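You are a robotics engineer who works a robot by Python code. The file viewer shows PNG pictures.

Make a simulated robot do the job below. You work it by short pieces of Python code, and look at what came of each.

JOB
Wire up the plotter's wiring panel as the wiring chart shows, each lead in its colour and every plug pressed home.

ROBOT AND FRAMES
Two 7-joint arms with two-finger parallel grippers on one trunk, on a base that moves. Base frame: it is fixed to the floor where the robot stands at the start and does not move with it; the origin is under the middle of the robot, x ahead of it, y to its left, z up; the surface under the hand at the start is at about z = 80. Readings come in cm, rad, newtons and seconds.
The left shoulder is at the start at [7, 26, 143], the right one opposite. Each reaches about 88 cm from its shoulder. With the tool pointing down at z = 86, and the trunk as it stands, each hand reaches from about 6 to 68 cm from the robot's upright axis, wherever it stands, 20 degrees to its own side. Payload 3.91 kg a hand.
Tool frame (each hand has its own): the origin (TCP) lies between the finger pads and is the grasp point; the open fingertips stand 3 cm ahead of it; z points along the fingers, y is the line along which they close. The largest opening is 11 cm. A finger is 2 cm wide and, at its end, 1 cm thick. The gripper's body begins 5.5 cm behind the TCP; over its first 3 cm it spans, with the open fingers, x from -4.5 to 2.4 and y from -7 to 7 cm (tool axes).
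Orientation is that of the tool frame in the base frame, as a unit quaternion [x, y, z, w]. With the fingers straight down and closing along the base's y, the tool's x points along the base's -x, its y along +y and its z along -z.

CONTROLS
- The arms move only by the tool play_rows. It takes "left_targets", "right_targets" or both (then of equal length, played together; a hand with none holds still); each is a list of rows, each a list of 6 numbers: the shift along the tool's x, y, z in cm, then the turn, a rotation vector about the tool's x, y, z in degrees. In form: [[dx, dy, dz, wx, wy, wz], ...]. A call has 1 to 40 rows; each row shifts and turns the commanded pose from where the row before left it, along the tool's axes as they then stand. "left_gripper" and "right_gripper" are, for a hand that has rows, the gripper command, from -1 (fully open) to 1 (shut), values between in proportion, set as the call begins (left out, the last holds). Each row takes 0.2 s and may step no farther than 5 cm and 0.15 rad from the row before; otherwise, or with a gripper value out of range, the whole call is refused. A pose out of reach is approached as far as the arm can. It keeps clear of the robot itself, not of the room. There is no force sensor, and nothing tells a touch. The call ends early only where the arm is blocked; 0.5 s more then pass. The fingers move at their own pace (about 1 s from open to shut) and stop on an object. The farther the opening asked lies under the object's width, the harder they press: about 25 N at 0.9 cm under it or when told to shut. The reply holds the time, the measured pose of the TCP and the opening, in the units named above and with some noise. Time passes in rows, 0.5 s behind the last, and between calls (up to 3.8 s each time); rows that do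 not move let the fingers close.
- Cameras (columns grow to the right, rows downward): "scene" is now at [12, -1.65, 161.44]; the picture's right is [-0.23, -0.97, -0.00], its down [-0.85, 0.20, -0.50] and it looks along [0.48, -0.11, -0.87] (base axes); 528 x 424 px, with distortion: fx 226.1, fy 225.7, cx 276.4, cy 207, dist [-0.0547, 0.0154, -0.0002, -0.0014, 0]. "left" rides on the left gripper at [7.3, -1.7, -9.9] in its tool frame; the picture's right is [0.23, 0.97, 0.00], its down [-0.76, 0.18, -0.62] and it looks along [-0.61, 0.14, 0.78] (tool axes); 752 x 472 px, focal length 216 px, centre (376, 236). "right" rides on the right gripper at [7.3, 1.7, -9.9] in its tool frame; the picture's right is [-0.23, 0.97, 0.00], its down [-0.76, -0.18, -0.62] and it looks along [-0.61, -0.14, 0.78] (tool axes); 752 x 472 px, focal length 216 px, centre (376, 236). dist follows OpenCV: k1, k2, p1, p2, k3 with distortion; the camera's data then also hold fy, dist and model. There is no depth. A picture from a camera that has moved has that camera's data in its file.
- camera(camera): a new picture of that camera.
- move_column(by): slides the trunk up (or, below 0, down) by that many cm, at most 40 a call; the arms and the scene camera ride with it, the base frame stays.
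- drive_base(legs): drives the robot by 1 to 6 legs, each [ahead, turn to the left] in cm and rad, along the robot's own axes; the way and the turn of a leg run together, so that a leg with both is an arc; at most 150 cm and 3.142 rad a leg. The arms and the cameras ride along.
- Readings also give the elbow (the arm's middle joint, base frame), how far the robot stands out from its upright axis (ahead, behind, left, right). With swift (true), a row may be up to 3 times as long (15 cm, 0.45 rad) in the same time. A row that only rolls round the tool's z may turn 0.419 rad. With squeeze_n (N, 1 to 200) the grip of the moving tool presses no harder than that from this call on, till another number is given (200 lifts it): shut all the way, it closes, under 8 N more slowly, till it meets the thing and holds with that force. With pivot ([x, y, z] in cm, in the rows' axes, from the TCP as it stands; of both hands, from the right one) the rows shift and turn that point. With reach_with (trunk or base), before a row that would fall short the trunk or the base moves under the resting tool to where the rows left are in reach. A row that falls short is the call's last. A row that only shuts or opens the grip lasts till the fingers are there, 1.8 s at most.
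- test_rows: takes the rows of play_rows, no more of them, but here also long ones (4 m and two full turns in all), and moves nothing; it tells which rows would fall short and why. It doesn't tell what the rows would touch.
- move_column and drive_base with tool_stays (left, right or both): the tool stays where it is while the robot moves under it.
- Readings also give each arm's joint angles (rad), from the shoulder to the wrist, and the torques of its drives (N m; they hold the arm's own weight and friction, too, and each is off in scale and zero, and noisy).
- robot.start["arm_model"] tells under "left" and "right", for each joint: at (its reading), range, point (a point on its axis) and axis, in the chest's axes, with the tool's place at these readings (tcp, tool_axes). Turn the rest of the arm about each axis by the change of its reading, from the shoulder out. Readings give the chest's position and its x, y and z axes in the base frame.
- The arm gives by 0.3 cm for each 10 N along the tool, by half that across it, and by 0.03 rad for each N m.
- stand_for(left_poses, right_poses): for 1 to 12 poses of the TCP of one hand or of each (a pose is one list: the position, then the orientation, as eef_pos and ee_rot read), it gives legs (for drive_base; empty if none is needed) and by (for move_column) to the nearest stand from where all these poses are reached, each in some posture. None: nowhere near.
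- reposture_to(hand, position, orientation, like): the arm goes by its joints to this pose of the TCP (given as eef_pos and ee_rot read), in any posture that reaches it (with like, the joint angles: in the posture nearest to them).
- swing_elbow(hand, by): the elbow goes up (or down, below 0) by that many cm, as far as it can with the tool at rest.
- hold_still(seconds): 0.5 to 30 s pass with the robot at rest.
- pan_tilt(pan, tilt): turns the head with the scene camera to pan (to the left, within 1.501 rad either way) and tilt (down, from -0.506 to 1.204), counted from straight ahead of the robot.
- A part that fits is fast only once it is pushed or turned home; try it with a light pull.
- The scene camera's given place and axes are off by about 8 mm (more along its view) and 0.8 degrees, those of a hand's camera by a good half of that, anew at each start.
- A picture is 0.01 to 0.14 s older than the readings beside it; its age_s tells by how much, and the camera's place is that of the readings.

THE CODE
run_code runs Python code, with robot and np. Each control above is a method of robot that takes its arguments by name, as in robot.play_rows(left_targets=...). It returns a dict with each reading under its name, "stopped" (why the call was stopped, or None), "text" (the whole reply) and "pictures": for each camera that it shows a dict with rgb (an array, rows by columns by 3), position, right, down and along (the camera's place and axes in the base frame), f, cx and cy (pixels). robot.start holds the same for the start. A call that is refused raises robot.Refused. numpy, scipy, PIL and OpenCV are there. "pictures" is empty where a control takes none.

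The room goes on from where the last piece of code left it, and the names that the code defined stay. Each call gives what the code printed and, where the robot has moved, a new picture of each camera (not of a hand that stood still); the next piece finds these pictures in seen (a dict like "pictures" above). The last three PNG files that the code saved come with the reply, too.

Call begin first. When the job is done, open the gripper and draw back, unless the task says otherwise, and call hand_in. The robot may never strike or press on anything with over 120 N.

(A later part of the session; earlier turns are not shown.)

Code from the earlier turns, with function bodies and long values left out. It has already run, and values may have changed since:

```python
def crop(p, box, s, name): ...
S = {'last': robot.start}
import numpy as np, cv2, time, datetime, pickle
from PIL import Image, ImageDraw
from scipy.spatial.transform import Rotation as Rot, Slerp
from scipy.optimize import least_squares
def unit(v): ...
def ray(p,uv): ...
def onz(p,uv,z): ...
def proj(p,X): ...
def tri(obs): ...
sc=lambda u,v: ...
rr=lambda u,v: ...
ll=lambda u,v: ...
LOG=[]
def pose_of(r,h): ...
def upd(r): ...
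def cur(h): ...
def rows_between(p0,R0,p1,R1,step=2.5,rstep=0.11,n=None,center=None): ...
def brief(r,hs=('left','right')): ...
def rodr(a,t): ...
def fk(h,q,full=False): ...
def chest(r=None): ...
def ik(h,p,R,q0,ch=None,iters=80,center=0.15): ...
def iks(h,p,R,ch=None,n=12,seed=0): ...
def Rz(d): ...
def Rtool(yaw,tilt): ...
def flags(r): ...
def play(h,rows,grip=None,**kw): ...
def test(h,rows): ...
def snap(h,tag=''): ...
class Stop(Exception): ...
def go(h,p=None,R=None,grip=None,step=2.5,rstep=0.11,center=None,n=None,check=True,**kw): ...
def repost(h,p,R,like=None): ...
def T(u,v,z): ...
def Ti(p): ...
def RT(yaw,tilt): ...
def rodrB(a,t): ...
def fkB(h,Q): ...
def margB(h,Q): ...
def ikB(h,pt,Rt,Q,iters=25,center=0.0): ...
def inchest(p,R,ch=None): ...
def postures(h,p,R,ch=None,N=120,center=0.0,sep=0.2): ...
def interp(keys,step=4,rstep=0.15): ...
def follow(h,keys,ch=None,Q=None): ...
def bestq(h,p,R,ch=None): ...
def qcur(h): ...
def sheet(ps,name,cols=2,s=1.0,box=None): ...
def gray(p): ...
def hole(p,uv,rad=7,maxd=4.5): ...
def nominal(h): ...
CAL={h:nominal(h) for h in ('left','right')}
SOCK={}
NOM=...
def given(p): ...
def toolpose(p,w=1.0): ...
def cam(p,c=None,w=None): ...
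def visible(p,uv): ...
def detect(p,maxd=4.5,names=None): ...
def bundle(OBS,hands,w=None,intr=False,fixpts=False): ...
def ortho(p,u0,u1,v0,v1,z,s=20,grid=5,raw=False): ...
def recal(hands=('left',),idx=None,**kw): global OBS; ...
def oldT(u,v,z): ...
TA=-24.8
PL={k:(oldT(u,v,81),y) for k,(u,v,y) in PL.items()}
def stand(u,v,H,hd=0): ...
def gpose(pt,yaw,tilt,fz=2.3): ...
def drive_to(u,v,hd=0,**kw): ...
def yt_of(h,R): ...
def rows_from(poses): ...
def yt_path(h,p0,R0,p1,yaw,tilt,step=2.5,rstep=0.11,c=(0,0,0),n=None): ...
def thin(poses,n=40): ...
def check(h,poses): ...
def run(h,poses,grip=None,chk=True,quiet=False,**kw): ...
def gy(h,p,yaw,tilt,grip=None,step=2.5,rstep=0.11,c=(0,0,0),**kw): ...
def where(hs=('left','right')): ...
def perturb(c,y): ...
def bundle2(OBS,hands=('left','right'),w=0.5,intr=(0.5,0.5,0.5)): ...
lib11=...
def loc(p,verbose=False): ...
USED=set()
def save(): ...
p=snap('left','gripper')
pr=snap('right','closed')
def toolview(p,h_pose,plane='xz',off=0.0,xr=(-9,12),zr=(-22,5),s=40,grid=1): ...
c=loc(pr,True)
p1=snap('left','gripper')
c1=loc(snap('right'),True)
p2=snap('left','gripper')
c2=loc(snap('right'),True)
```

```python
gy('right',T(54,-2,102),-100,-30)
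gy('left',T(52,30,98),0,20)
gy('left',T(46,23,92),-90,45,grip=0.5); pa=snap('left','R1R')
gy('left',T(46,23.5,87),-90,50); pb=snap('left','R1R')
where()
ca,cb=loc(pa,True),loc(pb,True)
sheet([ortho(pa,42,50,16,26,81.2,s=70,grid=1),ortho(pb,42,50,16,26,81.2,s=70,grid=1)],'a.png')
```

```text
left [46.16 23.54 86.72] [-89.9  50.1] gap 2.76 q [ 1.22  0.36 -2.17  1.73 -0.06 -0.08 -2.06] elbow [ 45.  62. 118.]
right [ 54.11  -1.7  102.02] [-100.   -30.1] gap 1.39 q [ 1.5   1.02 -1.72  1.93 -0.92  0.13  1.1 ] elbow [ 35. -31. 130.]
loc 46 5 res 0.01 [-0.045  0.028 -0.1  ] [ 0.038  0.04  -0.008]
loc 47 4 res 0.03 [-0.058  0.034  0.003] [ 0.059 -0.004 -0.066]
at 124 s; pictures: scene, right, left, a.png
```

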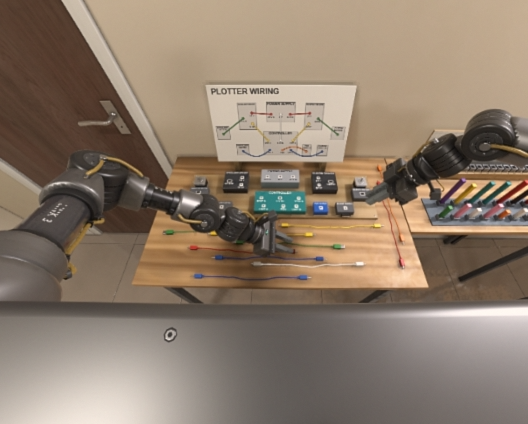

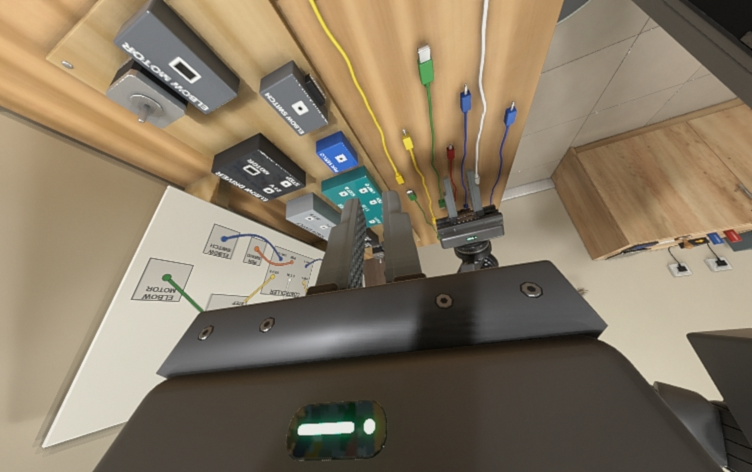

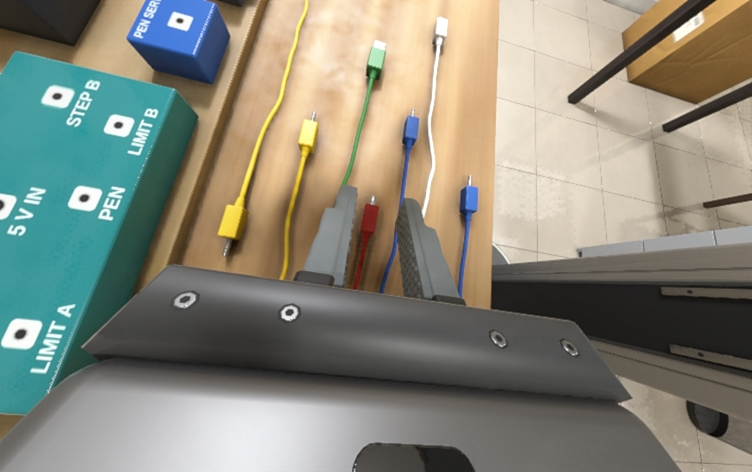

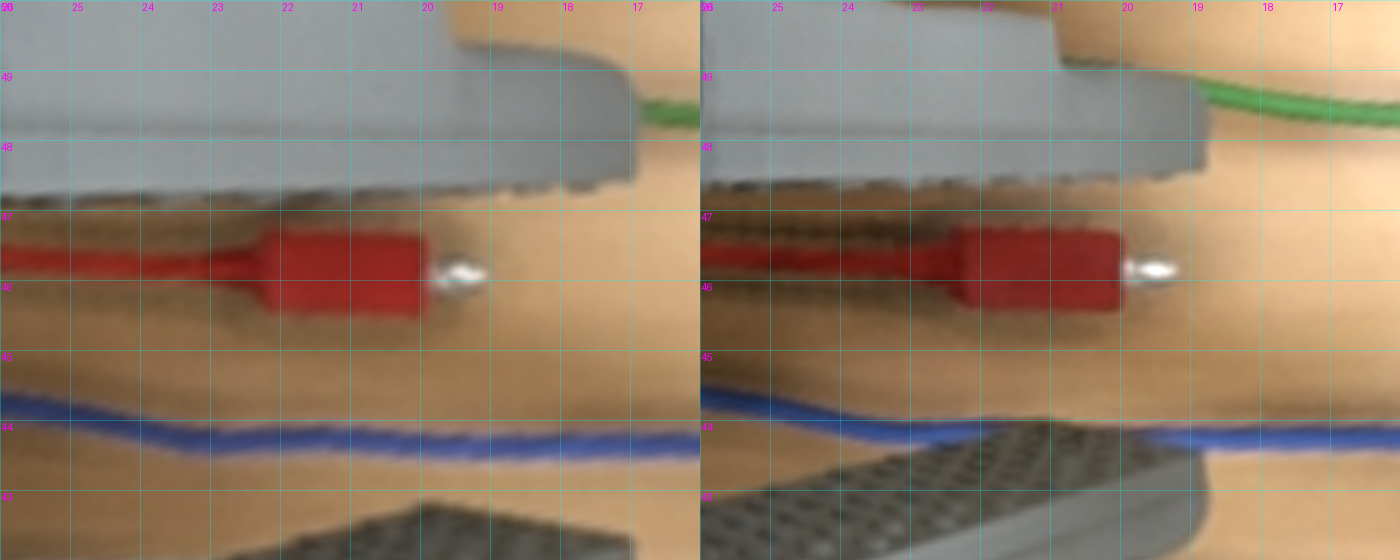

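```python
def ncc(a,b):
    f=lambda x:(lambda g:cv2.GaussianBlur(g,(0,0),1.5)-cv2.GaussianBlur(g,(0,0),8))(x.astype(np.float32).mean(2))[8:-8,8:-8]
    a,b=f(a),f(b); return float((a*b).sum()/np.sqrt((a*a).sum()*(b*b).sum()))
for p in LOG:
    if p['cam']!='scene': loc(p)
_cam=cam
def ortho(p,u0,u1,v0,v1,z,s=20,grid=5,raw=False):
    c=loc(p) if p['cam']!='scene' else p; us=u1-(np.arange(int((u1-u0)*s))+.5)/s; vs=v1-(np.arange(int((v1-v0)*s))+.5)/s
    UU,VV=np.meshgrid(us,vs,indexing='ij'); X=np.stack([UU,VV,np.full_like(UU,z)],-1)@Rz(TA).T
    uv=proj(c,X).astype(np.float32); uv[((X-c['position'])@c['along'])<1]=-10
    im=cv2.remap(np.asarray(p['rgb'],np.uint8),uv[...,0],uv[...,1],cv2.INTER_CUBIC)
    if raw: return im
    im=Image.fromarray(im); d=ImageDraw.Draw(im,'RGBA')
    if grid:
        for u in np.arange(np.ceil(u0/grid)*grid,u1+1e-6,grid):
            y=(u1-u)*s; d.line([(0,y),(im.width,y)],fill=(0,255,255,70)); d.text((1,y+1),'%g'%u,fill=(255,0,255))
        for v in np.arange(np.ceil(v0/grid)*grid,v1+1e-6,grid):
            x=(v1-v)*s; d.line([(x,0),(x,im.height)],fill=(0,255,255,70)); d.text((x+2,1),'%g'%v,fill=(255,0,255))
    return np.array(im)
zs=np.arange(79.4,80.8,0.05)
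for i,j,box in [(13,14,(45,54,-12,-2)),(24,13,(46,54,-12,-2)),(46,13,(46,54,-12,0)),(14,24,(46,54,-12,-2)),(16,10,(56,60,60,68))]:
    sc_=[ncc(ortho(LOG[i],*box,z,s=12,raw=True),ortho(LOG[j],*box,z,s=12,raw=True)) for z in zs]; print(i,j,round(zs[int(np.argmax(sc_))],2),round(max(sc_),2))
for nm,ob in dict(corner=[(16,(141,232)),(10,(56,252)),(0,(579,189))],screw=[(16,(304,11)),(13,(33,163)),(9,(208,204)),(8,(29,179))]).items():
    X,e=tri([(loc(LOG[i]),uv) for i,uv in ob]); print(nm,Ti(X),np.round(e,2))
sheet([np.array(Image.fromarray(LOG[i]['rgb'].astype(np.uint8)).crop(b).resize((600,600),Image.BICUBIC)) for i,b in [(26,(490,10,590,110)),(29,(510,0,610,100)),(24,(660,40,750,130)),(25,(590,0,710,120)),(39,(215,0,295,80)),(39,(300,0,380,80))]],'a.png',3)
```

```text
13 14 80.05 0.93
24 13 80.0 0.84
46 13 79.4 0.16
14 24 80.05 0.68
16 10 80.5 0.76
corner [34.477 72.258 80.262] [1.   0.63 0.61]
screw [60.147 60.502 81.246] [0.23 0.89 0.32 0.41]
at 124 s; pictures: a.png
```

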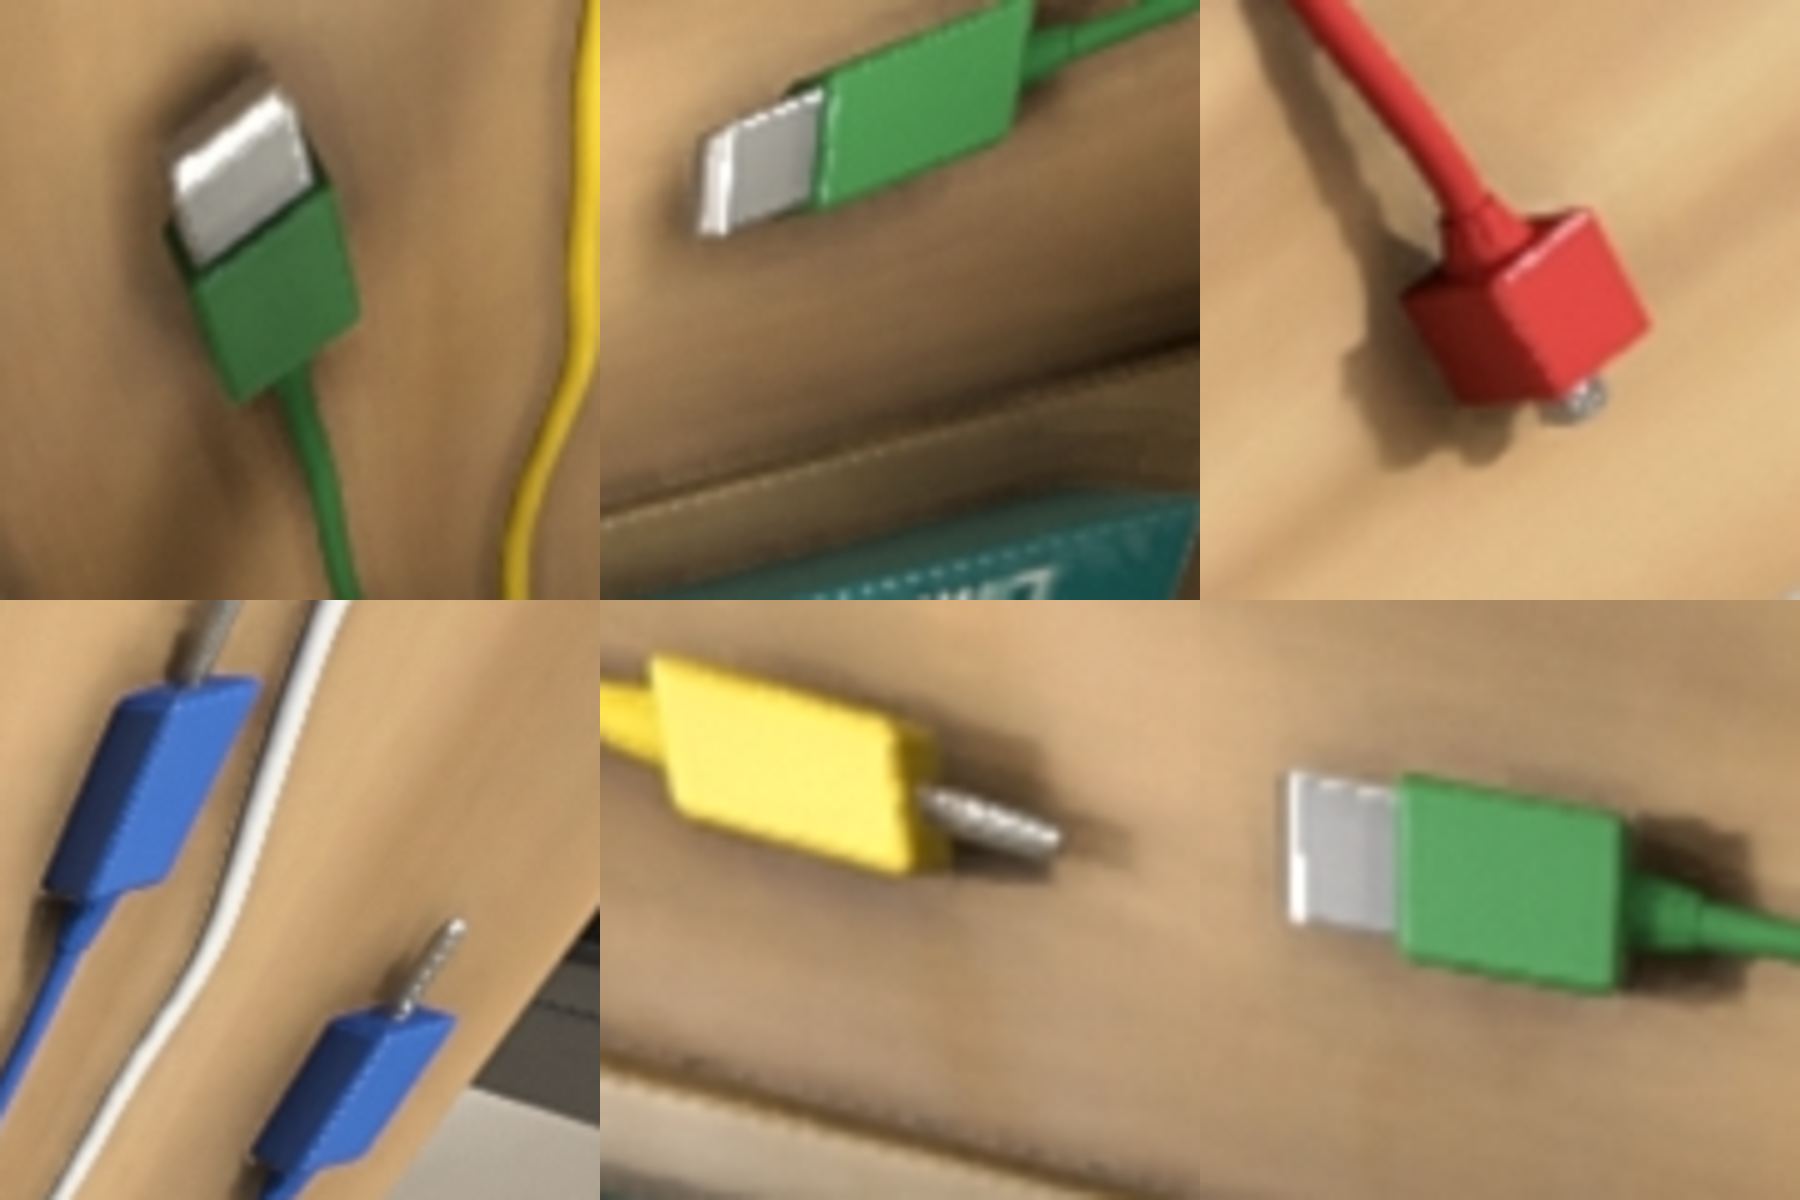

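```python
lib12 = r'''
from scipy.ndimage import map_coordinates
import itertools
DIM=dict(red=[2.2,1.2,1.2],white=[2.2,1.2,1.2],yellow=[2.4,1.2,1.2],blue=[2.4,1.2,1.2],orange=[2.4,1.2,1.2],green=[2.2,1.7,1.1])
TIP=dict(red=(0.95,0.55,0.55),white=(0.95,0.55,0.55),yellow=(1.4,0.35,0.35),blue=(1.4,0.35,0.35),orange=(1.4,0.35,0.35),green=(1.2,1.2,0.8))
def plugness(rgb,col):
    hsv=cv2.cvtColor(np.clip(rgb,0,255).astype(np.float32).reshape(-1,1,3)/255,cv2.COLOR_RGB2HSV).reshape(rgb.shape); H,S_,V=hsv[...,0],hsv[...,1],hsv[...,2]
    if col=='red': return ((H>345)|(H<11))&(S_>0.42)&(V>0.12)
    if col=='orange': return (H>11)&(H<30)&(S_>0.66)&(V>0.25)
    if col=='yellow': return (H>42)&(H<66)&(S_>0.42)&(V>0.25)
    if col=='green': return (H>85)&(H<152)&(S_>0.28)&(V>0.1)
    if col=='blue': return (H>203)&(H<240)&(S_>0.4)&(V>0.12)
    if col=='white': return (S_<0.2)&(V>0.5)
def handboxes(gap):
    g=gap/2+0.05; B=[([-2.4,-5.6,-10.6],[2.7,5.6,-5.4]),([-4.6,-1.8,-9.6],[-2.3,1.8,-5.8])]
    for s in (1,-1):
        for z0,z1,t in ((-5.5,0.8,1.5),(0.8,3.08,1.0)):
            y=sorted([s*g,s*(g+t)]); B.append(([-1.1,y[0],z0],[1.1,y[1],z1]))
    return [(np.array(a,float),np.array(b,float)) for a,b in B]
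def blocked(o,X,hands,m=0.05):
    out=np.zeros(len(X),bool)
    for tp,tR,gap in hands:
        a=tR.T@(o-tp); d=(X-tp)@tR-a; d[np.abs(d)<1e-9]=1e-9
        for lo,hi in handboxes(gap):
            t0=(lo-m-a)/d; t1=(hi+m-a)/d; tn=np.minimum(t0,t1).max(1); tf=np.maximum(t0,t1).min(1)
            out|=(tn<tf)&(tn<0.995)&(tf>0)
    return out
def sil_points(F,R,dim,o,n=7):
    """plug frame: columns of R = axis (to the tip), width, height; F = centre of the front face. gives local points, edge dirs"""
    L,W,H=dim; lo=np.array([-L,-W/2,-H/2]); hi=np.array([0,W/2,H/2]); oc=R.T@(o-F); P=[];D=[]
    for k in range(3):
        i,j=[x for x in range(3) if x!=k]
        for si,sj in itertools.product((0,1),(0,1)):
            fi=(oc[i]>hi[i]) if si else (oc[i]<lo[i]); fj=(oc[j]>hi[j]) if sj else (oc[j]<lo[j])
            if fi==fj: continue
            for t in np.linspace(.13,.87,n+(3 if k==0 else 0)):
                q=np.zeros(3); q[k]=t; q[i]=si; q[j]=sj; P.append(q); D.append(np.eye(3)[k])
    return np.array(P),np.array(D)
def local(Pn,dim): return (Pn-[1,.5,.5])*np.asarray(dim)
def edges(c,F,R,dim,col,hands,rng=4.0):
    Pn,D=sil_points(F,R,dim,c['position'])
    if len(Pn)==0: return None
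    X=F+local(Pn,dim)@R.T
    if ((X-c['position'])@c['along']).min()<2: return None
    uv=proj(c,X); tg=proj(c,X+0.01*D@R.T)-uv; tg/=np.linalg.norm(tg,axis=1,keepdims=True); nr=np.c_[-tg[:,1],tg[:,0]]
    cen=proj(c,F-R[:,0]*dim[0]/2); nr*=np.sign(((uv-cen)*nr).sum(1))[:,None]
    ok=~blocked(c['position'],X,hands,0.08)&(uv[:,0]>8)&(uv[:,0]<743)&(uv[:,1]>8)&(uv[:,1]<463)
    # leave out what the pin or the strain relief covers
    for s0,s1,rad in ((0,TIP[col][0],TIP[col][1]/2),(-dim[0]-3,-dim[0],0.36)):
        a,b=proj(c,F+R[:,0]*s0),proj(c,F+R[:,0]*s1); t=np.clip(((uv-a)@(b-a))/((b-a)@(b-a)+1e-9),-0.05 if s0==0 else 0,1 if s0==0 else 1.02)
        dd=np.linalg.norm(uv-a-t[:,None]*(b-a),axis=1); sc_=c['f']/((F-c['position'])@c['along'])
        ok&=~((dd<rad*sc_+1.0)&(Pn[:,0]==(1 if s0==0 else 0)))
    ts=np.arange(-rng-2,rng+2.01,0.25); Q=uv[:,None]+ts[None,:,None]*nr[:,None]; img=np.asarray(c['rgb'],np.float32)
    prof=np.stack([map_coordinates(img[...,k],[Q[...,1],Q[...,0]],order=1,mode='nearest') for k in range(3)],-1); m=plugness(prof,col); out=[]
    for k in np.nonzero(ok)[0]:
        js=[j for j in range(8,len(ts)-8) if m[k,j-4:j+1].all() and not m[k,j+1:j+7].any()]
        if not js: continue
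        j=min(js,key=lambda j:abs(ts[j])); ci=prof[k,j-6:j-3].mean(0); co=prof[k,j+5:j+8].mean(0)
        if np.linalg.norm(ci-co)<20: continue
        al=(prof[k,j-5:j+7]-co)@(ci-co)/((ci-co)@(ci-co)); cr=np.nonzero((al[:-1]>=.5)&(al[1:]<.5))[0]
        if len(cr)==0: continue
        i=cr[np.argmin(np.abs(cr-5))]; t=ts[j-5+i]+0.25*(al[i]-.5)/(al[i]-al[i+1]); out.append((k,t))
    if not out: return None
    k=np.array([o[0] for o in out]); t=np.array([o[1] for o in out])
    return Pn[k],uv[k]+t[:,None]*nr[k],nr[k]
def fitplug(cs,F,R,col,sig,dim=None,freedim=False,hands=None,rngs=(5,3,1.5,1.5),frame=None):
    """cs calibrated pictures; sig = prior sd of shift (3) and turn (3, rad) in the plug's axes"""
    dim0=np.array(dim if dim is not None else DIM[col],float); F0,R0=np.array(F,float),R; x=np.zeros(9); sg=np.r_[sig,[0.3 if freedim else 1e-4]*3]
    un=lambda x:(F0+R0@x[:3],R0@Rot.from_rotvec(x[3:6]).as_matrix(),dim0+x[6:])
    for rng in rngs:
        F,R,dm=un(x); E=[(c,edges(c,F,R,dm,col,(hands if hands is not None else [(c['tp'],c['tR'],c['gap'])]),rng)) for c in cs]; E=[(c,e) for c,e in E if e is not None]
        if not E: return None
        def res(x,raw=False):
            F,R,dm=un(x); r=np.concatenate([((proj(c,F+local(e[0],dm)@R.T)-e[1])*e[2]).sum(1) for c,e in E])
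            if raw: return r
            r=r/0.3; return np.r_[np.sign(r)*np.sqrt(2*(np.sqrt(1+r*r)-1))*0.6,x/sg]
        s=least_squares(res,x+1e-7,x_scale=np.minimum(sg,0.05),max_nfev=30); x=s.x
    F,R,dm=un(x); r=res(x,True); cov=np.linalg.inv(s.jac.T@s.jac)
    return dict(F=F,R=R,dim=dm,n=[len(e[0]) for c,e in E],rms=float(np.median(np.abs(r))),sd=np.sqrt(np.diag(cov)),E=E,col=col,x=x)
def lying(u,v,yaw,col):
    a=Rz(TA+yaw)[:,0]; n=np.array([0,0,-1.]); return T(u,v,80+DIM[col][2]/2),np.stack([a,np.cross(n,a),n],1)
def plug_lines(F,R,col,dim=None):
    L,W,H=DIM[col] if dim is None else dim; tl,tw,th=TIP[col]; out=[]
    for lo,hi in (([-L,-W/2,-H/2],[0,W/2,H/2]),)+((([0,-tw/2,-th/2],[tl,tw/2,th/2]),) if col=='green' else ()):
        C=np.array(list(itertools.product(*zip(lo,hi))))@R.T+F
        out+=[C[[i,j]] for i in range(8) for j in range(i+1,8) if bin(i^j).count('1')==1]
    out.append(np.array([F,F+R[:,0]*tl])); return out
def zoom(c,X,half=30,s=8,lines=(),pts=(),uvs=(),flip=None):
    """crop round the world point X with overlays; turned upright if the camera is upside down"""
    u,v=np.round(proj(c,X)).astype(int); box=(u-half,v-half,u+half,v+half)
    im=Image.fromarray(np.asarray(c['rgb'],np.uint8)).crop(box).resize((2*half*s,2*half*s),Image.BICUBIC); d=ImageDraw.Draw(im,'RGBA')
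    f=lambda uv:tuple(((np.asarray(uv)-box[:2]+.5)*s).tolist())
    for l in lines: d.line([f(q) for q in proj(c,np.asarray(l))],fill=(0,255,255,150))
    for q in list(proj(c,np.asarray(pts)) if len(pts) else [])+list(uvs):
        x,y=f(q); d.ellipse([x-1.5,y-1.5,x+1.5,y+1.5],fill=(255,0,255,255))
    if flip is None: flip=c['down'][2]>0.5
    return np.array(im.rotate(180) if flip else im)
'''
open('lib12.py','w').write(lib12); exec(lib12)
COL=dict(G='green',Y='yellow',R='red',B='blue',W='white',O='orange')
FIT={}
for k,(p,yw) in PL.items():
    col=COL[k[0]]; u,v,_=Ti(p+Rz(TA+yw)[:,0]*1.15); F,R=lying(u,v,yw,col)
    cs=[loc(q) for q in LOG if q['cam']!='scene' and loc(q)['nloc']>=3]
    cs=[c for c in cs if 5<(F-c['position'])@c['along']<26 and visible(c,proj(c,F))]
    f=fitplug(cs,F,R,col,[.5,.5,.1,.03,.03,.1],freedim=True) if cs else None
    if f is None: print(k,'none'); continue
    FIT[k]=f; a=Ti(f['R'][:,0]); print(k,len(f['n']),sum(f['n']),'rms %.2f'%f['rms'],Ti(f['F']),'yaw %.1f pitch %.1f'%(np.degrees(np.arctan2(a[1],a[0])),np.degrees(a[2])),f['dim'])
```

```text
G1L 5 167 rms 0.22 [52.653 65.724 80.734] yaw 96.0 pitch 1.2 [2.236 1.354 1.188]
G1R 11 299 rms 0.23 [55.379 30.028 80.7  ] yaw -86.0 pitch -0.4 [2.228 1.413 1.014]
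Y1L 11 355 rms 0.26 [56.078 24.444 80.79 ] yaw 90.2 pitch -0.9 [2.333 1.09  0.771]
Y1R 3 54 rms 0.17 [ 55.923 -11.546  80.797] yaw -92.0 pitch -2.2 [2.372 1.019 0.626]
Y2L 7 225 rms 0.14 [52.407 49.529 80.654] yaw 89.6 pitch -1.0 [2.307 1.12  1.028]
Y2R 11 345 rms 0.26 [52.31  13.633 80.894] yaw -90.1 pitch -1.2 [2.276 1.077 0.491]
G2L 6 180 rms 0.11 [49.464 40.053 80.66 ] yaw 87.0 pitch 0.1 [2.266 1.347 1.176]
G2R 4 75 rms 0.10 [47.722  4.226 80.595] yaw -93.2 pitch -0.5 [2.224 1.333 1.143]
R1L 4 110 rms 0.13 [46.956 55.799 80.651] yaw 89.2 pitch 0.2 [2.263 1.043 1.041]
R1R 9 279 rms 0.19 [46.008 19.958 80.603] yaw -91.7 pitch -0.4 [2.197 1.106 0.968]
B1L 7 203 rms 0.16 [43.571 46.479 80.623] yaw 90.2 pitch -0.2 [2.23  1.062 0.946]
B1R 6 193 rms 0.28 [43.435 10.647 80.545] yaw -90.9 pitch -1.0 [2.243 0.973 1.119]
WL 4 100 rms 0.10 [41.48  33.557 80.531] yaw 90.5 pitch 0.8 [2.305 1.202 1.168]
WR 4 98 rms 0.19 [41.508 -2.373 80.606] yaw -90.9 pitch -0.3 [2.2   1.026 0.94 ]
B2L 2 46 rms 0.06 [37.144 52.167 80.609] yaw 90.2 pitch -0.8 [2.157 0.993 1.209]
B2R 7 239 rms 0.15 [37.148 16.375 80.53 ] yaw -90.2 pitch -0.8 [2.217 1.021 1.018]
R2N 1 24 rms 0.07 [ 41.062 -15.42   80.613] yaw 179.6 pitch -0.2 [2.242 1.285 1.071]
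R2F 3 14 rms 0.03 [ 76.801 -14.761  80.619] yaw -0.4 pitch -0.3 [1.823 1.186 0.871]
ON 2 27 rms 0.09 [ 50.007 -17.014  80.567] yaw -179.9 pitch 1.1 [2.402 1.138 1.053]
OF none
at 124 s; pictures: none, as the robot has not moved
```

```python
def showfit(f,half=22,s=8,mx=4):
    E=sorted(f['E'],key=lambda ce:(f['F']-ce[0]['position'])@ce[0]['along'])[:mx]
    return [zoom(c,f['F']-f['R'][:,0]*0.6,half,s,plug_lines(f['F'],f['R'],f['col'],f['dim']),uvs=e[1]) for c,e in E]
sheet(showfit(FIT['R1R'])+showfit(FIT['Y2R'])+showfit(FIT['G1R']),'a.png',4)
```

```text
at 124 s; pictures: a.png
```

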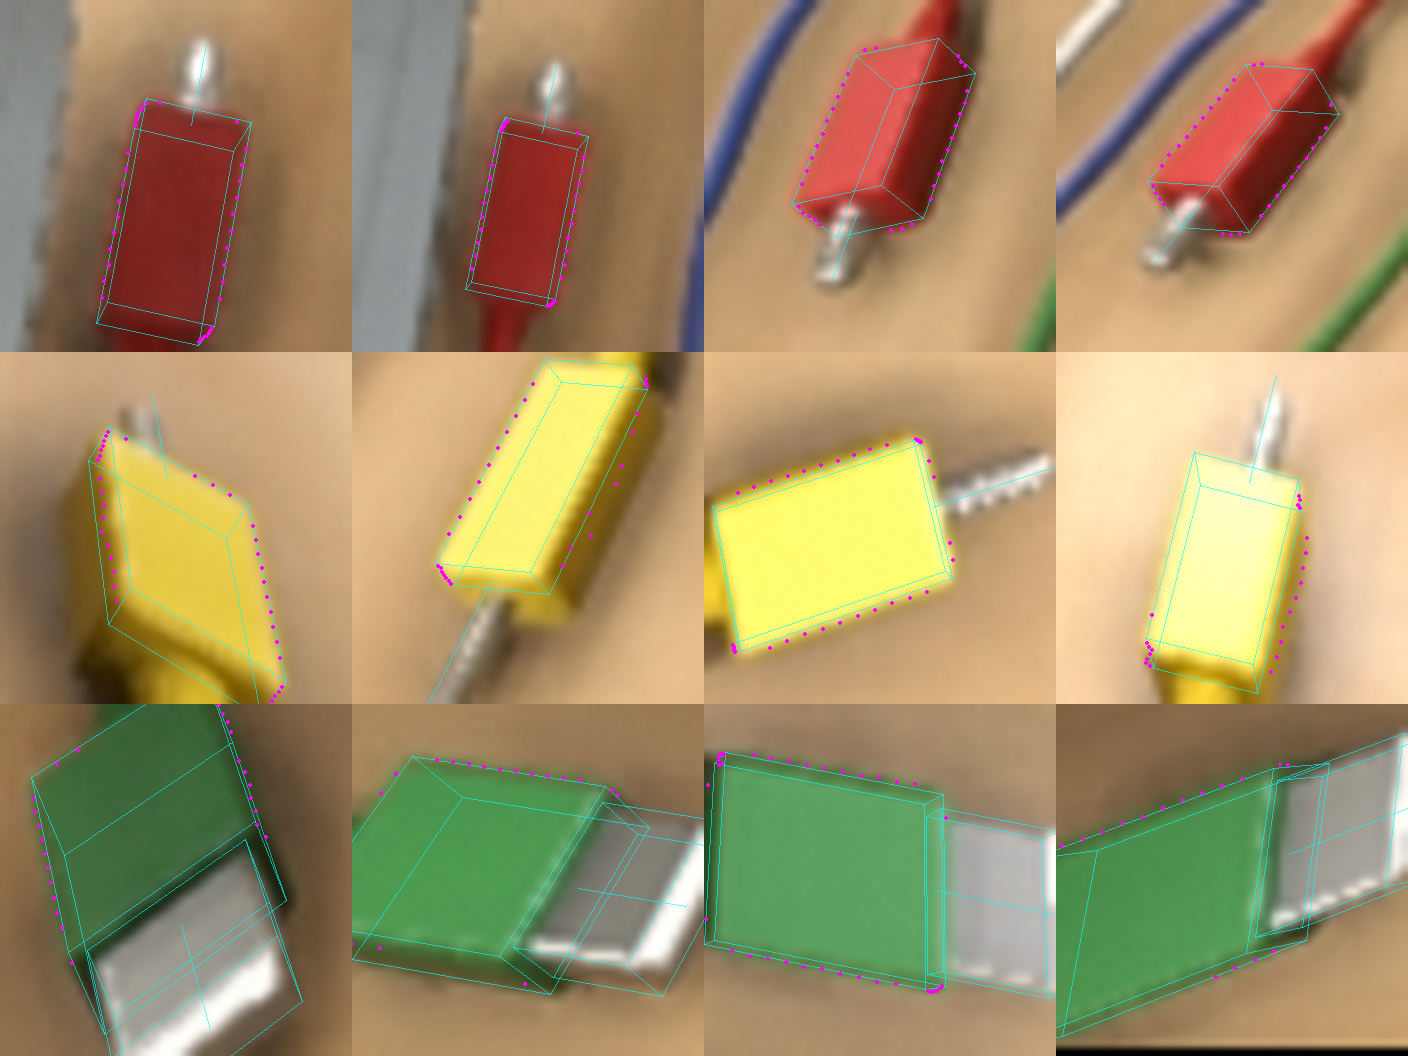

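```python
lib13 = r'''
def gcmd(gap): return float(np.clip(1-gap/5.5,-1,1))
def plug_in_tool(th,sf,na):
    t=np.radians(th); a=np.array([np.sin(t),0,np.cos(t)]); n=np.array([-np.cos(t),0,np.sin(t)])
    return sf*a+na*n,np.stack([a,np.cross(n,a),n],1)
def tool_for(F,R,Ft,Rt):
    tR=R@Rt.T; return F-tR@Ft,tR
def look(h,tag=''): return loc(snap(h,tag))
def line(p0,R0,p1,R1,step=1.0,rstep=0.06,c=(0,0,0)):
    c=np.asarray(c,float); rv=Rot.from_matrix(R0.T@R1).as_rotvec(); q0=p0+R0@c; q1=p1+R1@c
    n=int(max(1,np.ceil((np.linalg.norm(q1-q0)+np.linalg.norm(rv)*np.linalg.norm(c))/step),np.ceil(np.linalg.norm(rv)/rstep))); out=[]
    for t in np.linspace(0,1,n+1):
        R=R0@Rot.from_rotvec(rv*t).as_matrix(); out.append((q0+(q1-q0)*t-R@c,R))
    return out
def fine(h,p,R,step=0.6,grip=None,c0=None,**kw):
    c=c0 or look(h); run(h,line(c['tp'],c['tR'],p,R,step),grip,quiet=True,**kw); c=look(h)
    print(' fine',h,'err',Ti(c['tp']-p),'%.2f deg'%np.degrees(np.linalg.norm(Rot.from_matrix(R.T@c['tR']).as_rotvec())),'nloc',c['nloc']); return c
def shift(h,d,step=1.0,grip=None,**kw):
    p,R=cur(h); return run(h,line(p,R,p+T(*d),R,step),grip,**kw)
def setgrip(h,g,n=3,**kw): return play(h,[[0]*6]*n,g,**kw)
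def torq(h): return np.array(S['last'][h+'_joint torques'])
'''
open('lib13.py','w').write(lib13); exec(lib13)
for k in ('red','white','yellow','blue','orange'): DIM[k]=[2.25,1.12,1.12]
DIM['green']=[2.25,1.42,1.12]
F,R=lying(46.02,19.96,-91.5,'red'); Ft,Rt=plug_in_tool(40,3.25,2.765+0.17-0.56)
pg,Rg=tool_for(F,R,Ft,Rt); print(Ti(pg),yt_of('left',Rg))
c=fine('left',pg+[0,0,1.5],Rg,grip=gcmd(2.2))
c=fine('left',pg+[0,0,0.5],Rg,c0=c)
f=fitplug([c],F,R,'red',[.3,.3,.02,.01,.01,.1]); print(Ti(f['F']),f['x'],f['n'],f['rms'])
cr=look('right')
sheet([zoom(c,F,40,7,plug_lines(f['F'],f['R'],'red')),zoom(cr,F,40,7,plug_lines(f['F'],f['R'],'red'))],'a.png')
```

```text
[46.105 23.209 82.935] (np.float64(-91.5), np.float64(50.000000000000014))
 fine left err [-0.095 -0.063  0.235] 0.18 deg nloc 0
 fine left err [-0.025 -0.085 -0.018] 0.15 deg nloc 0
[45.997 19.877 80.559] [ 0.083  0.021  0.001  0.     0.001  0.005 -0.    -0.    -0.   ] [37] 0.15062960638633885
at 126 s; pictures: scene, left, a.png
```

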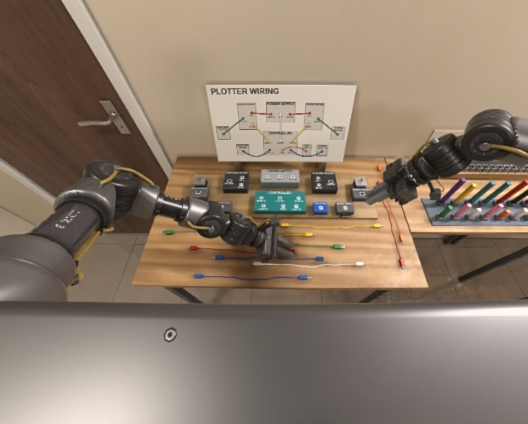

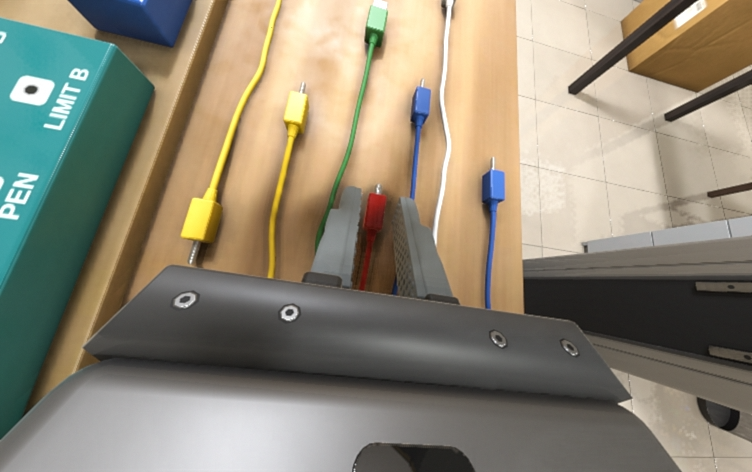

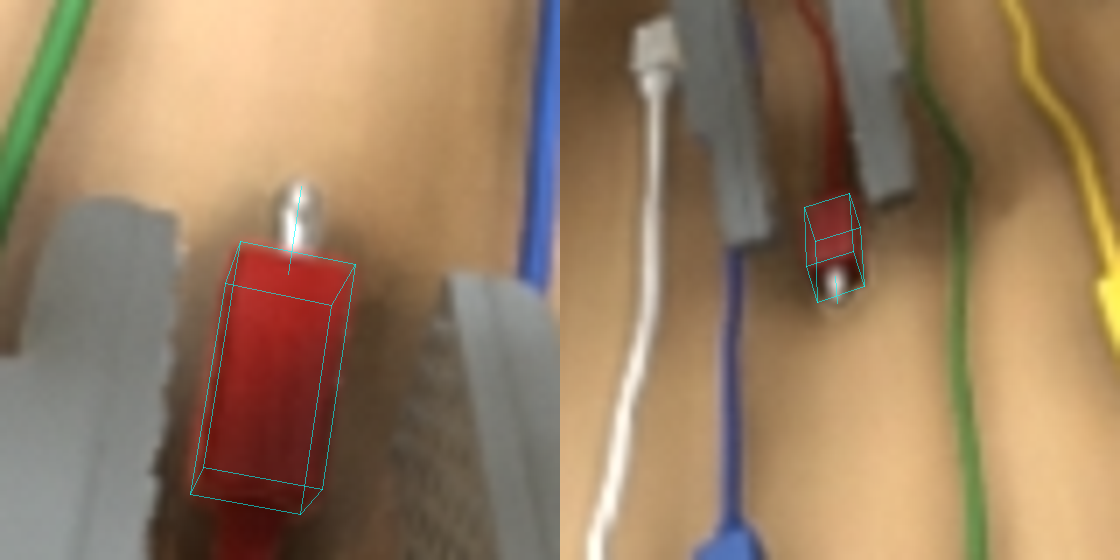

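```python
pg,Rg=tool_for(f['F'],f['R'],Ft,Rt); pg[2]=82.935
t0=torq('left')
c=fine('left',pg,Rg,c0=c); print(torq('left')-t0)
r=setgrip('left',1,4); print(r['left_finger_gap'],torq('left')-t0)
c=look('left'); f=fitplug([c],f['F'],f['R'],'red',[.2,.2,.02,.01,.01,.05]); 
def intool(c,F,R):
    Ft=c['tR'].T@(F-c['tp']); Rt=c['tR'].T@R; a=Rt[:,0]; th=np.degrees(np.arctan2(a[0],a[2])); n=np.array([-np.cos(np.radians(th)),0,np.sin(np.radians(th))])
    print('  in tool: th %.1f side %.1f roll %.1f | sf %.2f na %.2f y %.2f'%(th,np.degrees(a[1]),np.degrees(Rt[1,2]),Ft@a,Ft@n,Ft[1])); return Ft,Rt
HOLD={}
HOLD['left']=intool(c,f['F'],f['R'])
z1=zoom(c,f['F'],40,7,plug_lines(f['F'],f['R'],'red'))
shift('left',(0,0,3)); c=look('left'); print(S['last']['left_finger_gap'])
def held(c,h=None):
    Ft,Rt=HOLD[h or c['cam']]; return c['tp']+c['tR']@Ft,c['tR']@Rt
F,R=held(c)
sheet([z1,zoom(c,F,40,7,plug_lines(F,R,'red'))],'a.png')
```

```text
fine left err [ 0.031  0.073 -0.027] 0.14 deg nloc 0
[-0.12 -0.38 -0.79  0.14  0.01  0.16  0.08]
1.09 [ 0.51 -0.36 -0.13  0.97  0.05  0.15 -0.04]
  in tool: th 40.0 side 0.5 roll 0.0 | sf 3.29 na 2.33 y 0.05
1.09
at 129 s; pictures: scene, left, a.png
```

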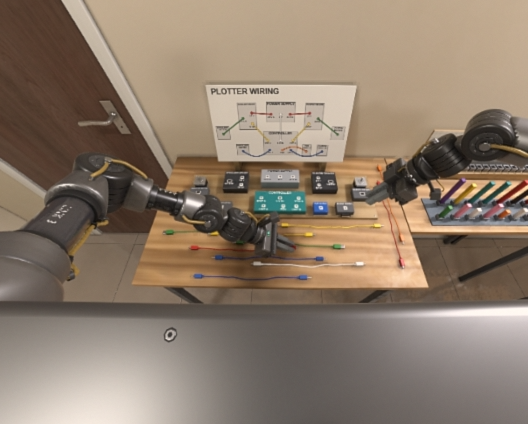

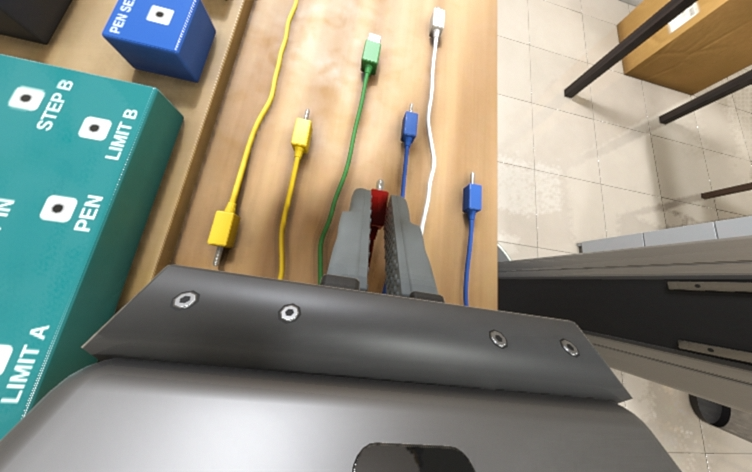

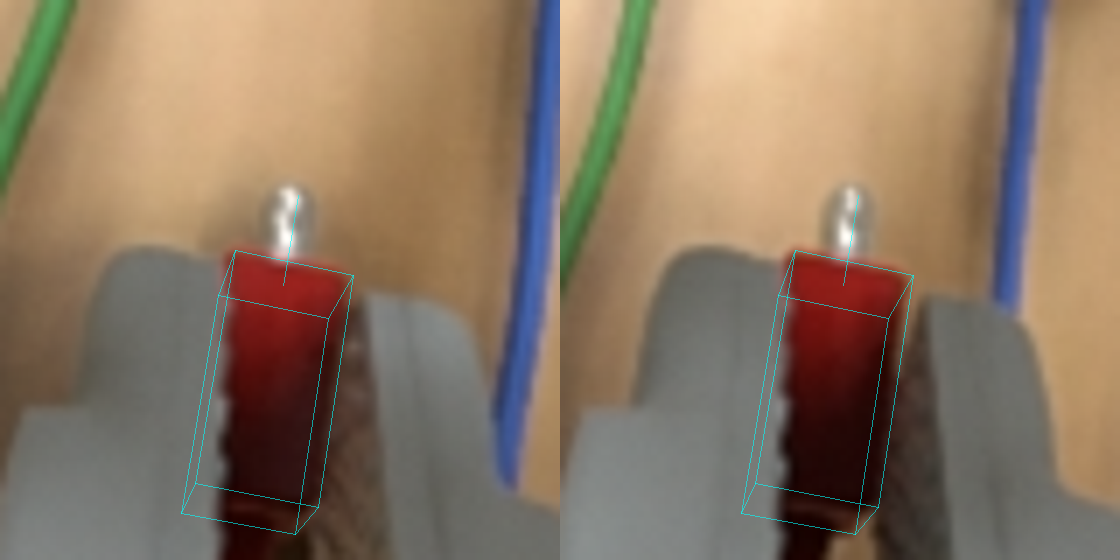

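```python
HOLD['left']=plug_in_tool(40,3.29,2.35)
def seq(h,keys,step=2.0,rstep=0.09,c=(0,0,0)):
    p,R=cur(h); out=[(p,R)]
    for pp,yw,tl in keys:
        out+=yt_path(h,*out[-1],pp,yw,tl,step,rstep,c)[1:]
    return out
P1=seq('left',[(T(46.5,28,98),-90,50),(T(47,36,109),-90,50),(T(47,42,119),-90,45)])
P2=P1+yt_path('left',*P1[-1],T(50,40,116),110,-40)[1:]
print(check('left',P1)); print(check('left',P2))
run('left',P1); where()
crop(snap('scene'),(100,100,400,310),4,'a.png')
```

```text
(True, 'every row is in reach')
(True, 'every row is in reach')
left [ 47.21  42.03 118.98] [-90.1  45. ] gap 1.09 q [ 2.09  0.93 -2.09  2.24 -0.51  0.36 -1.68] elbow [ 34.  80. 143.]
right [ 54.07  -1.7  102.02] [-100.   -30.1] gap 1.39 q [ 1.5   1.02 -1.72  1.93 -0.92  0.13  1.11] elbow [ 35. -31. 130.]
at 133 s; pictures: scene, left, a.png
```

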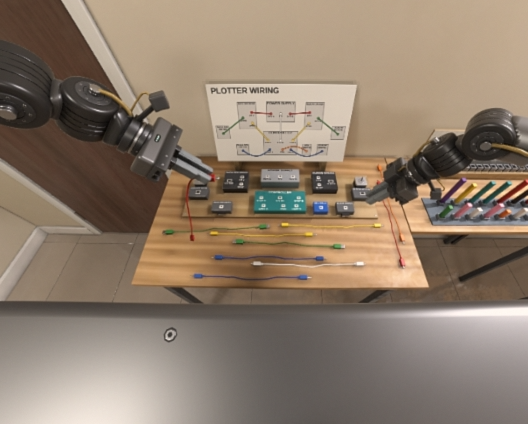

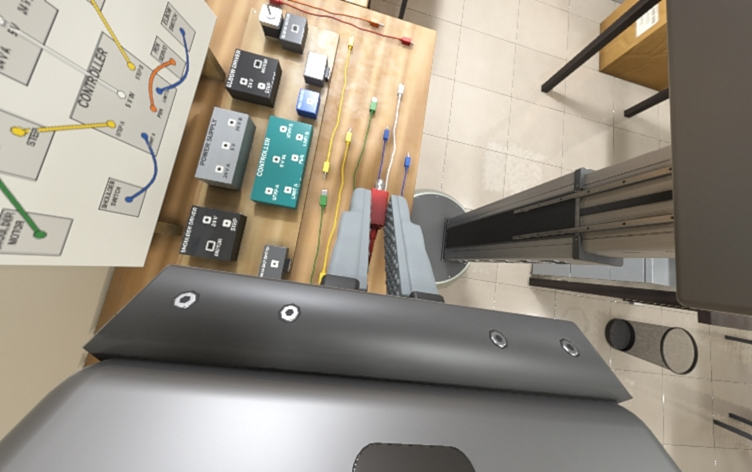

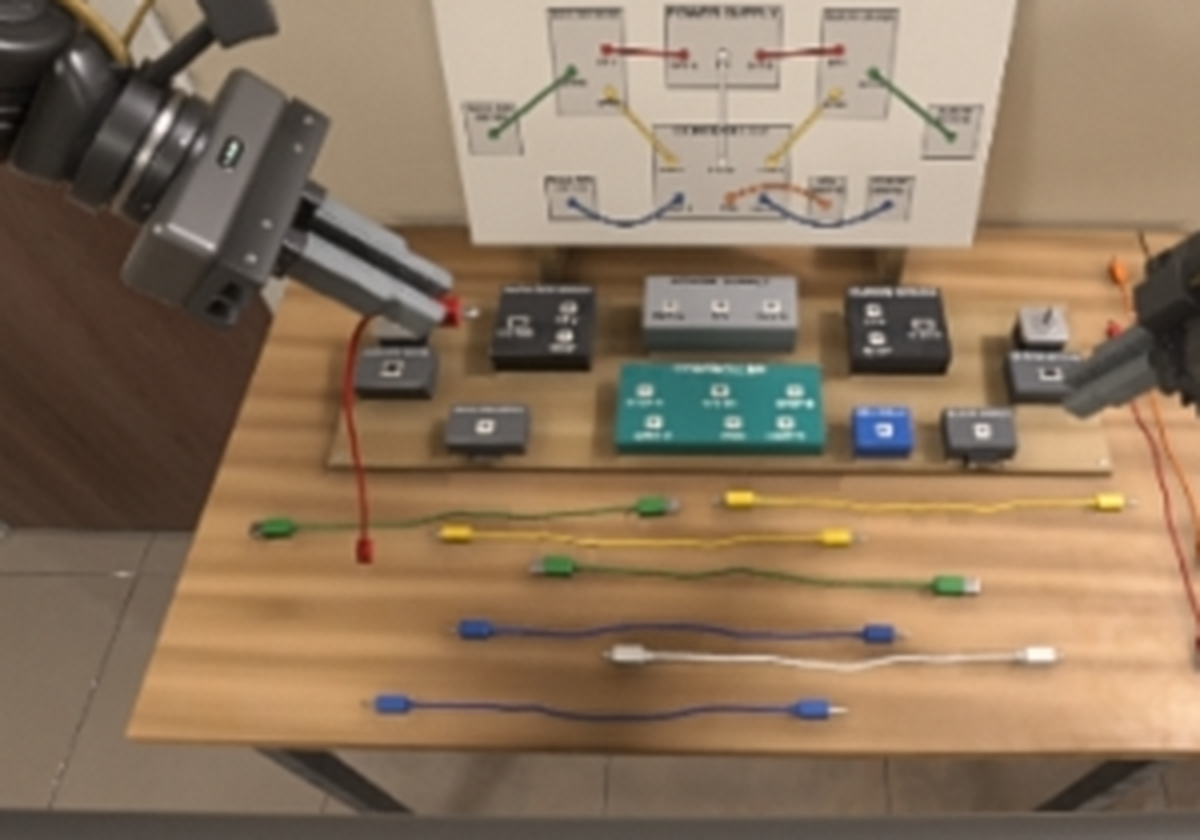

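```python
run('left',seq('left',[(T(50,38,119),110,-40)],rstep=0.08))
gy('right',T(50,10,96),-100,-35,grip=gcmd(4))
upd(robot.hold_still(seconds=2))
where()
crop(snap('scene'),(130,90,430,300),4,'a.png')
```

```text
(off by 0.44 cm 0.42 deg) [-0.293 -0.328  0.06 ]
left [ 49.86  37.92 118.92] [109.8 -40. ] gap 1.1 q [ 2.04  0.78 -1.95  2.3  -0.65  0.01  1.9 ] elbow [ 38.  76. 145.]
right [49.71  9.66 96.06] [-100.   -34.8] gap 4.02 q [ 1.29  0.83 -1.73  2.04 -0.72 -0.16  1.22] elbow [ 39. -26. 124.]
at 152 s; pictures: scene, right, left, a.png
```

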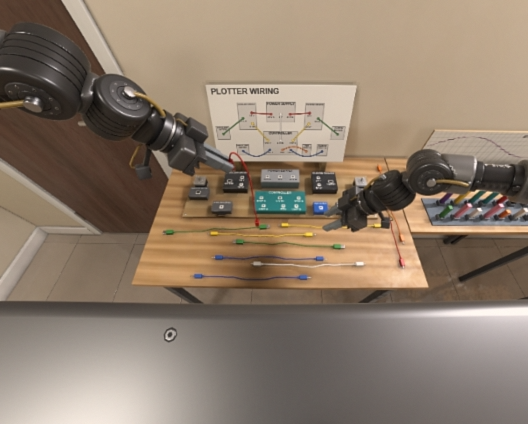

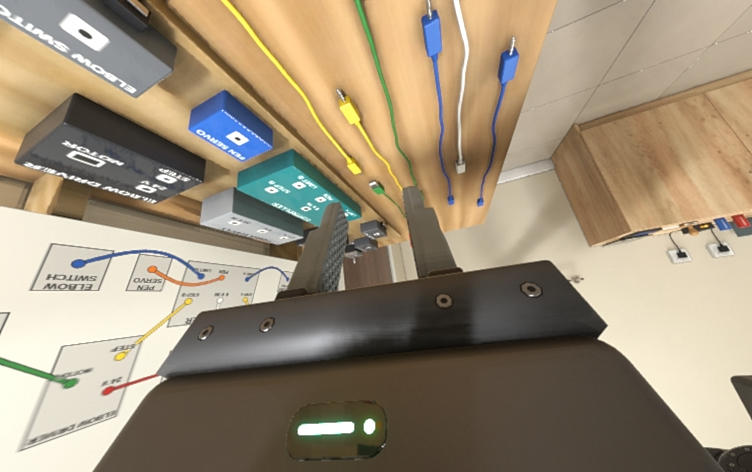

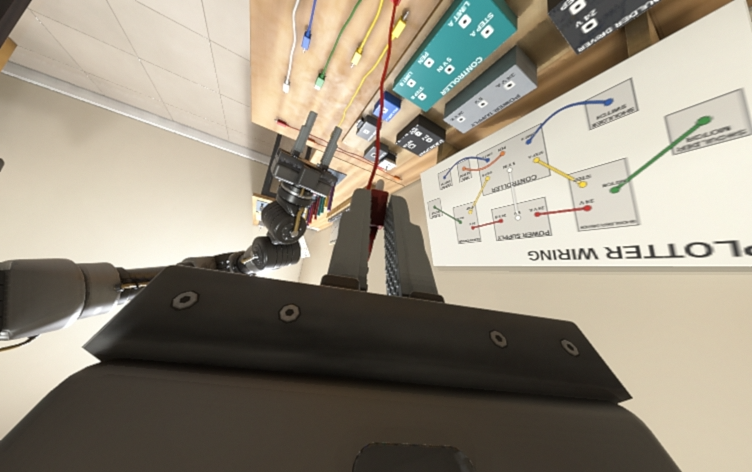

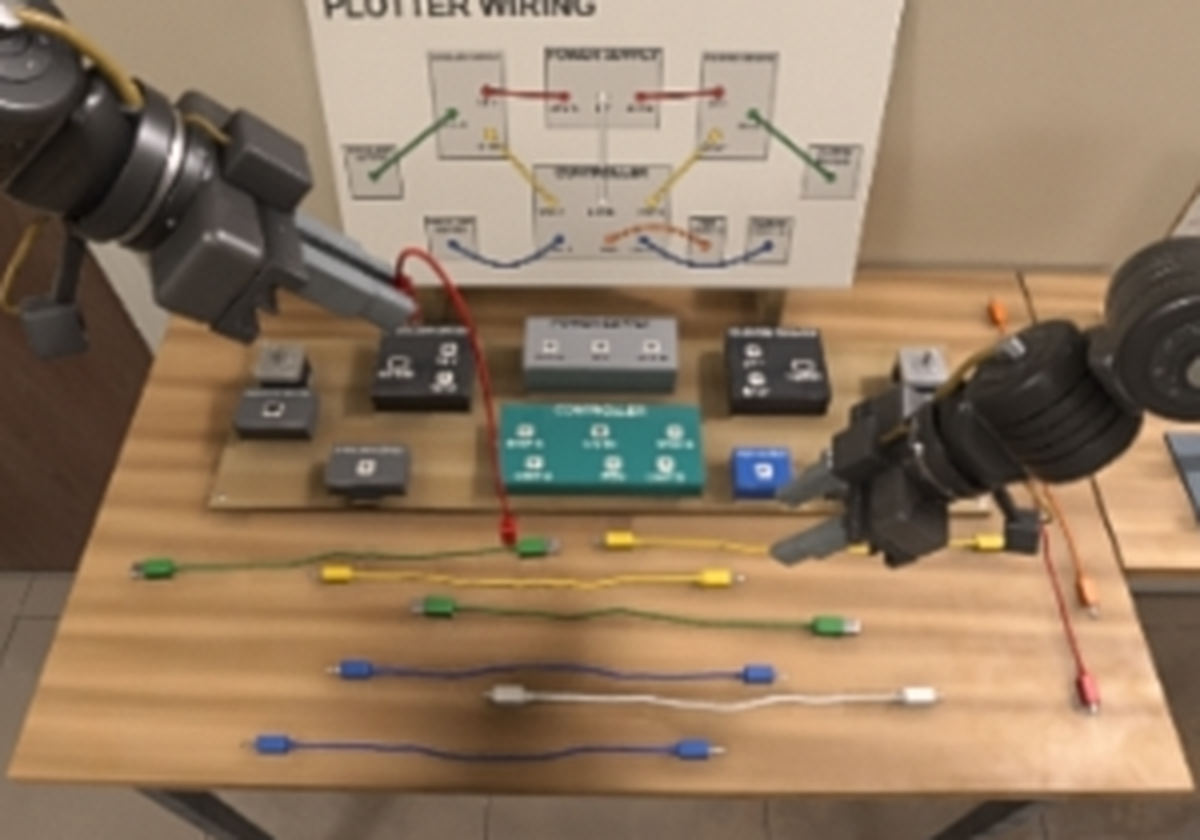

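```python
cs=LOG[-1]
# scene camera: small correction on the sockets (white squares)
guess=dict(PS_A=(549,346),PS_5=(601,346),PS_B=(651,346),C_SA=(525,431),C_5=(600,431),C_SB=(675,432),C_LA=(534,463),C_PEN=(614,464),C_LB=(665,464),PEN=(764,471),SS=(366,467),SM=(273,409),SD_M=(398,363),SD_24=(448,349),ED_M=(803,367),ED_24=(753,351))
X=np.array([SOCK[n] for n in guess]); uv=np.array([[130+u/4-.5,90+v/4-.5] for u,v in guess.values()])
def scene_cal(p,y=None):
    y=SCAL if y is None else y; c,R=given(p); R2=R@Rot.from_rotvec(y[3:]).as_matrix(); o=dict(p); o.update(position=c+R@y[:3],right=R2[:,0],down=R2[:,1],along=R2[:,2]); return o
s=least_squares(lambda y:np.r_[(proj(scene_cal(cs,y),X)-uv).ravel()/0.3,y/np.repeat([0.8,0.014],3)],np.zeros(6)); SCAL=s.x; print(SCAL,np.abs(s.fun[:-6]).mean()*.3)
cl=look('left'); F,R=held(cl)
o,d=ray(scene_cal(cs),(257,222)); n=cl['tR'][:,1]; X=o+d*((F-o)@n)/(d@n); print(Ti(F),Ti(X))
u,v,z=Ti(X)
gy('right',T(u,v-7,z+5),-90,-35,grip=gcmd(6))
c=look('right'); sheet([zoom(c,X,70,5,pts=[X])],'a.png')
```

```text
[-0.123  0.001 -1.921  0.014 -0.004  0.004] 0.09876965799388682
[ 50.711  35.717 115.631] [51.972 32.235 89.836]
  (off by 0.40 cm 0.46 deg) [ 0.1    0.346 -0.166]
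at 154 s; pictures: scene, right, a.png
```

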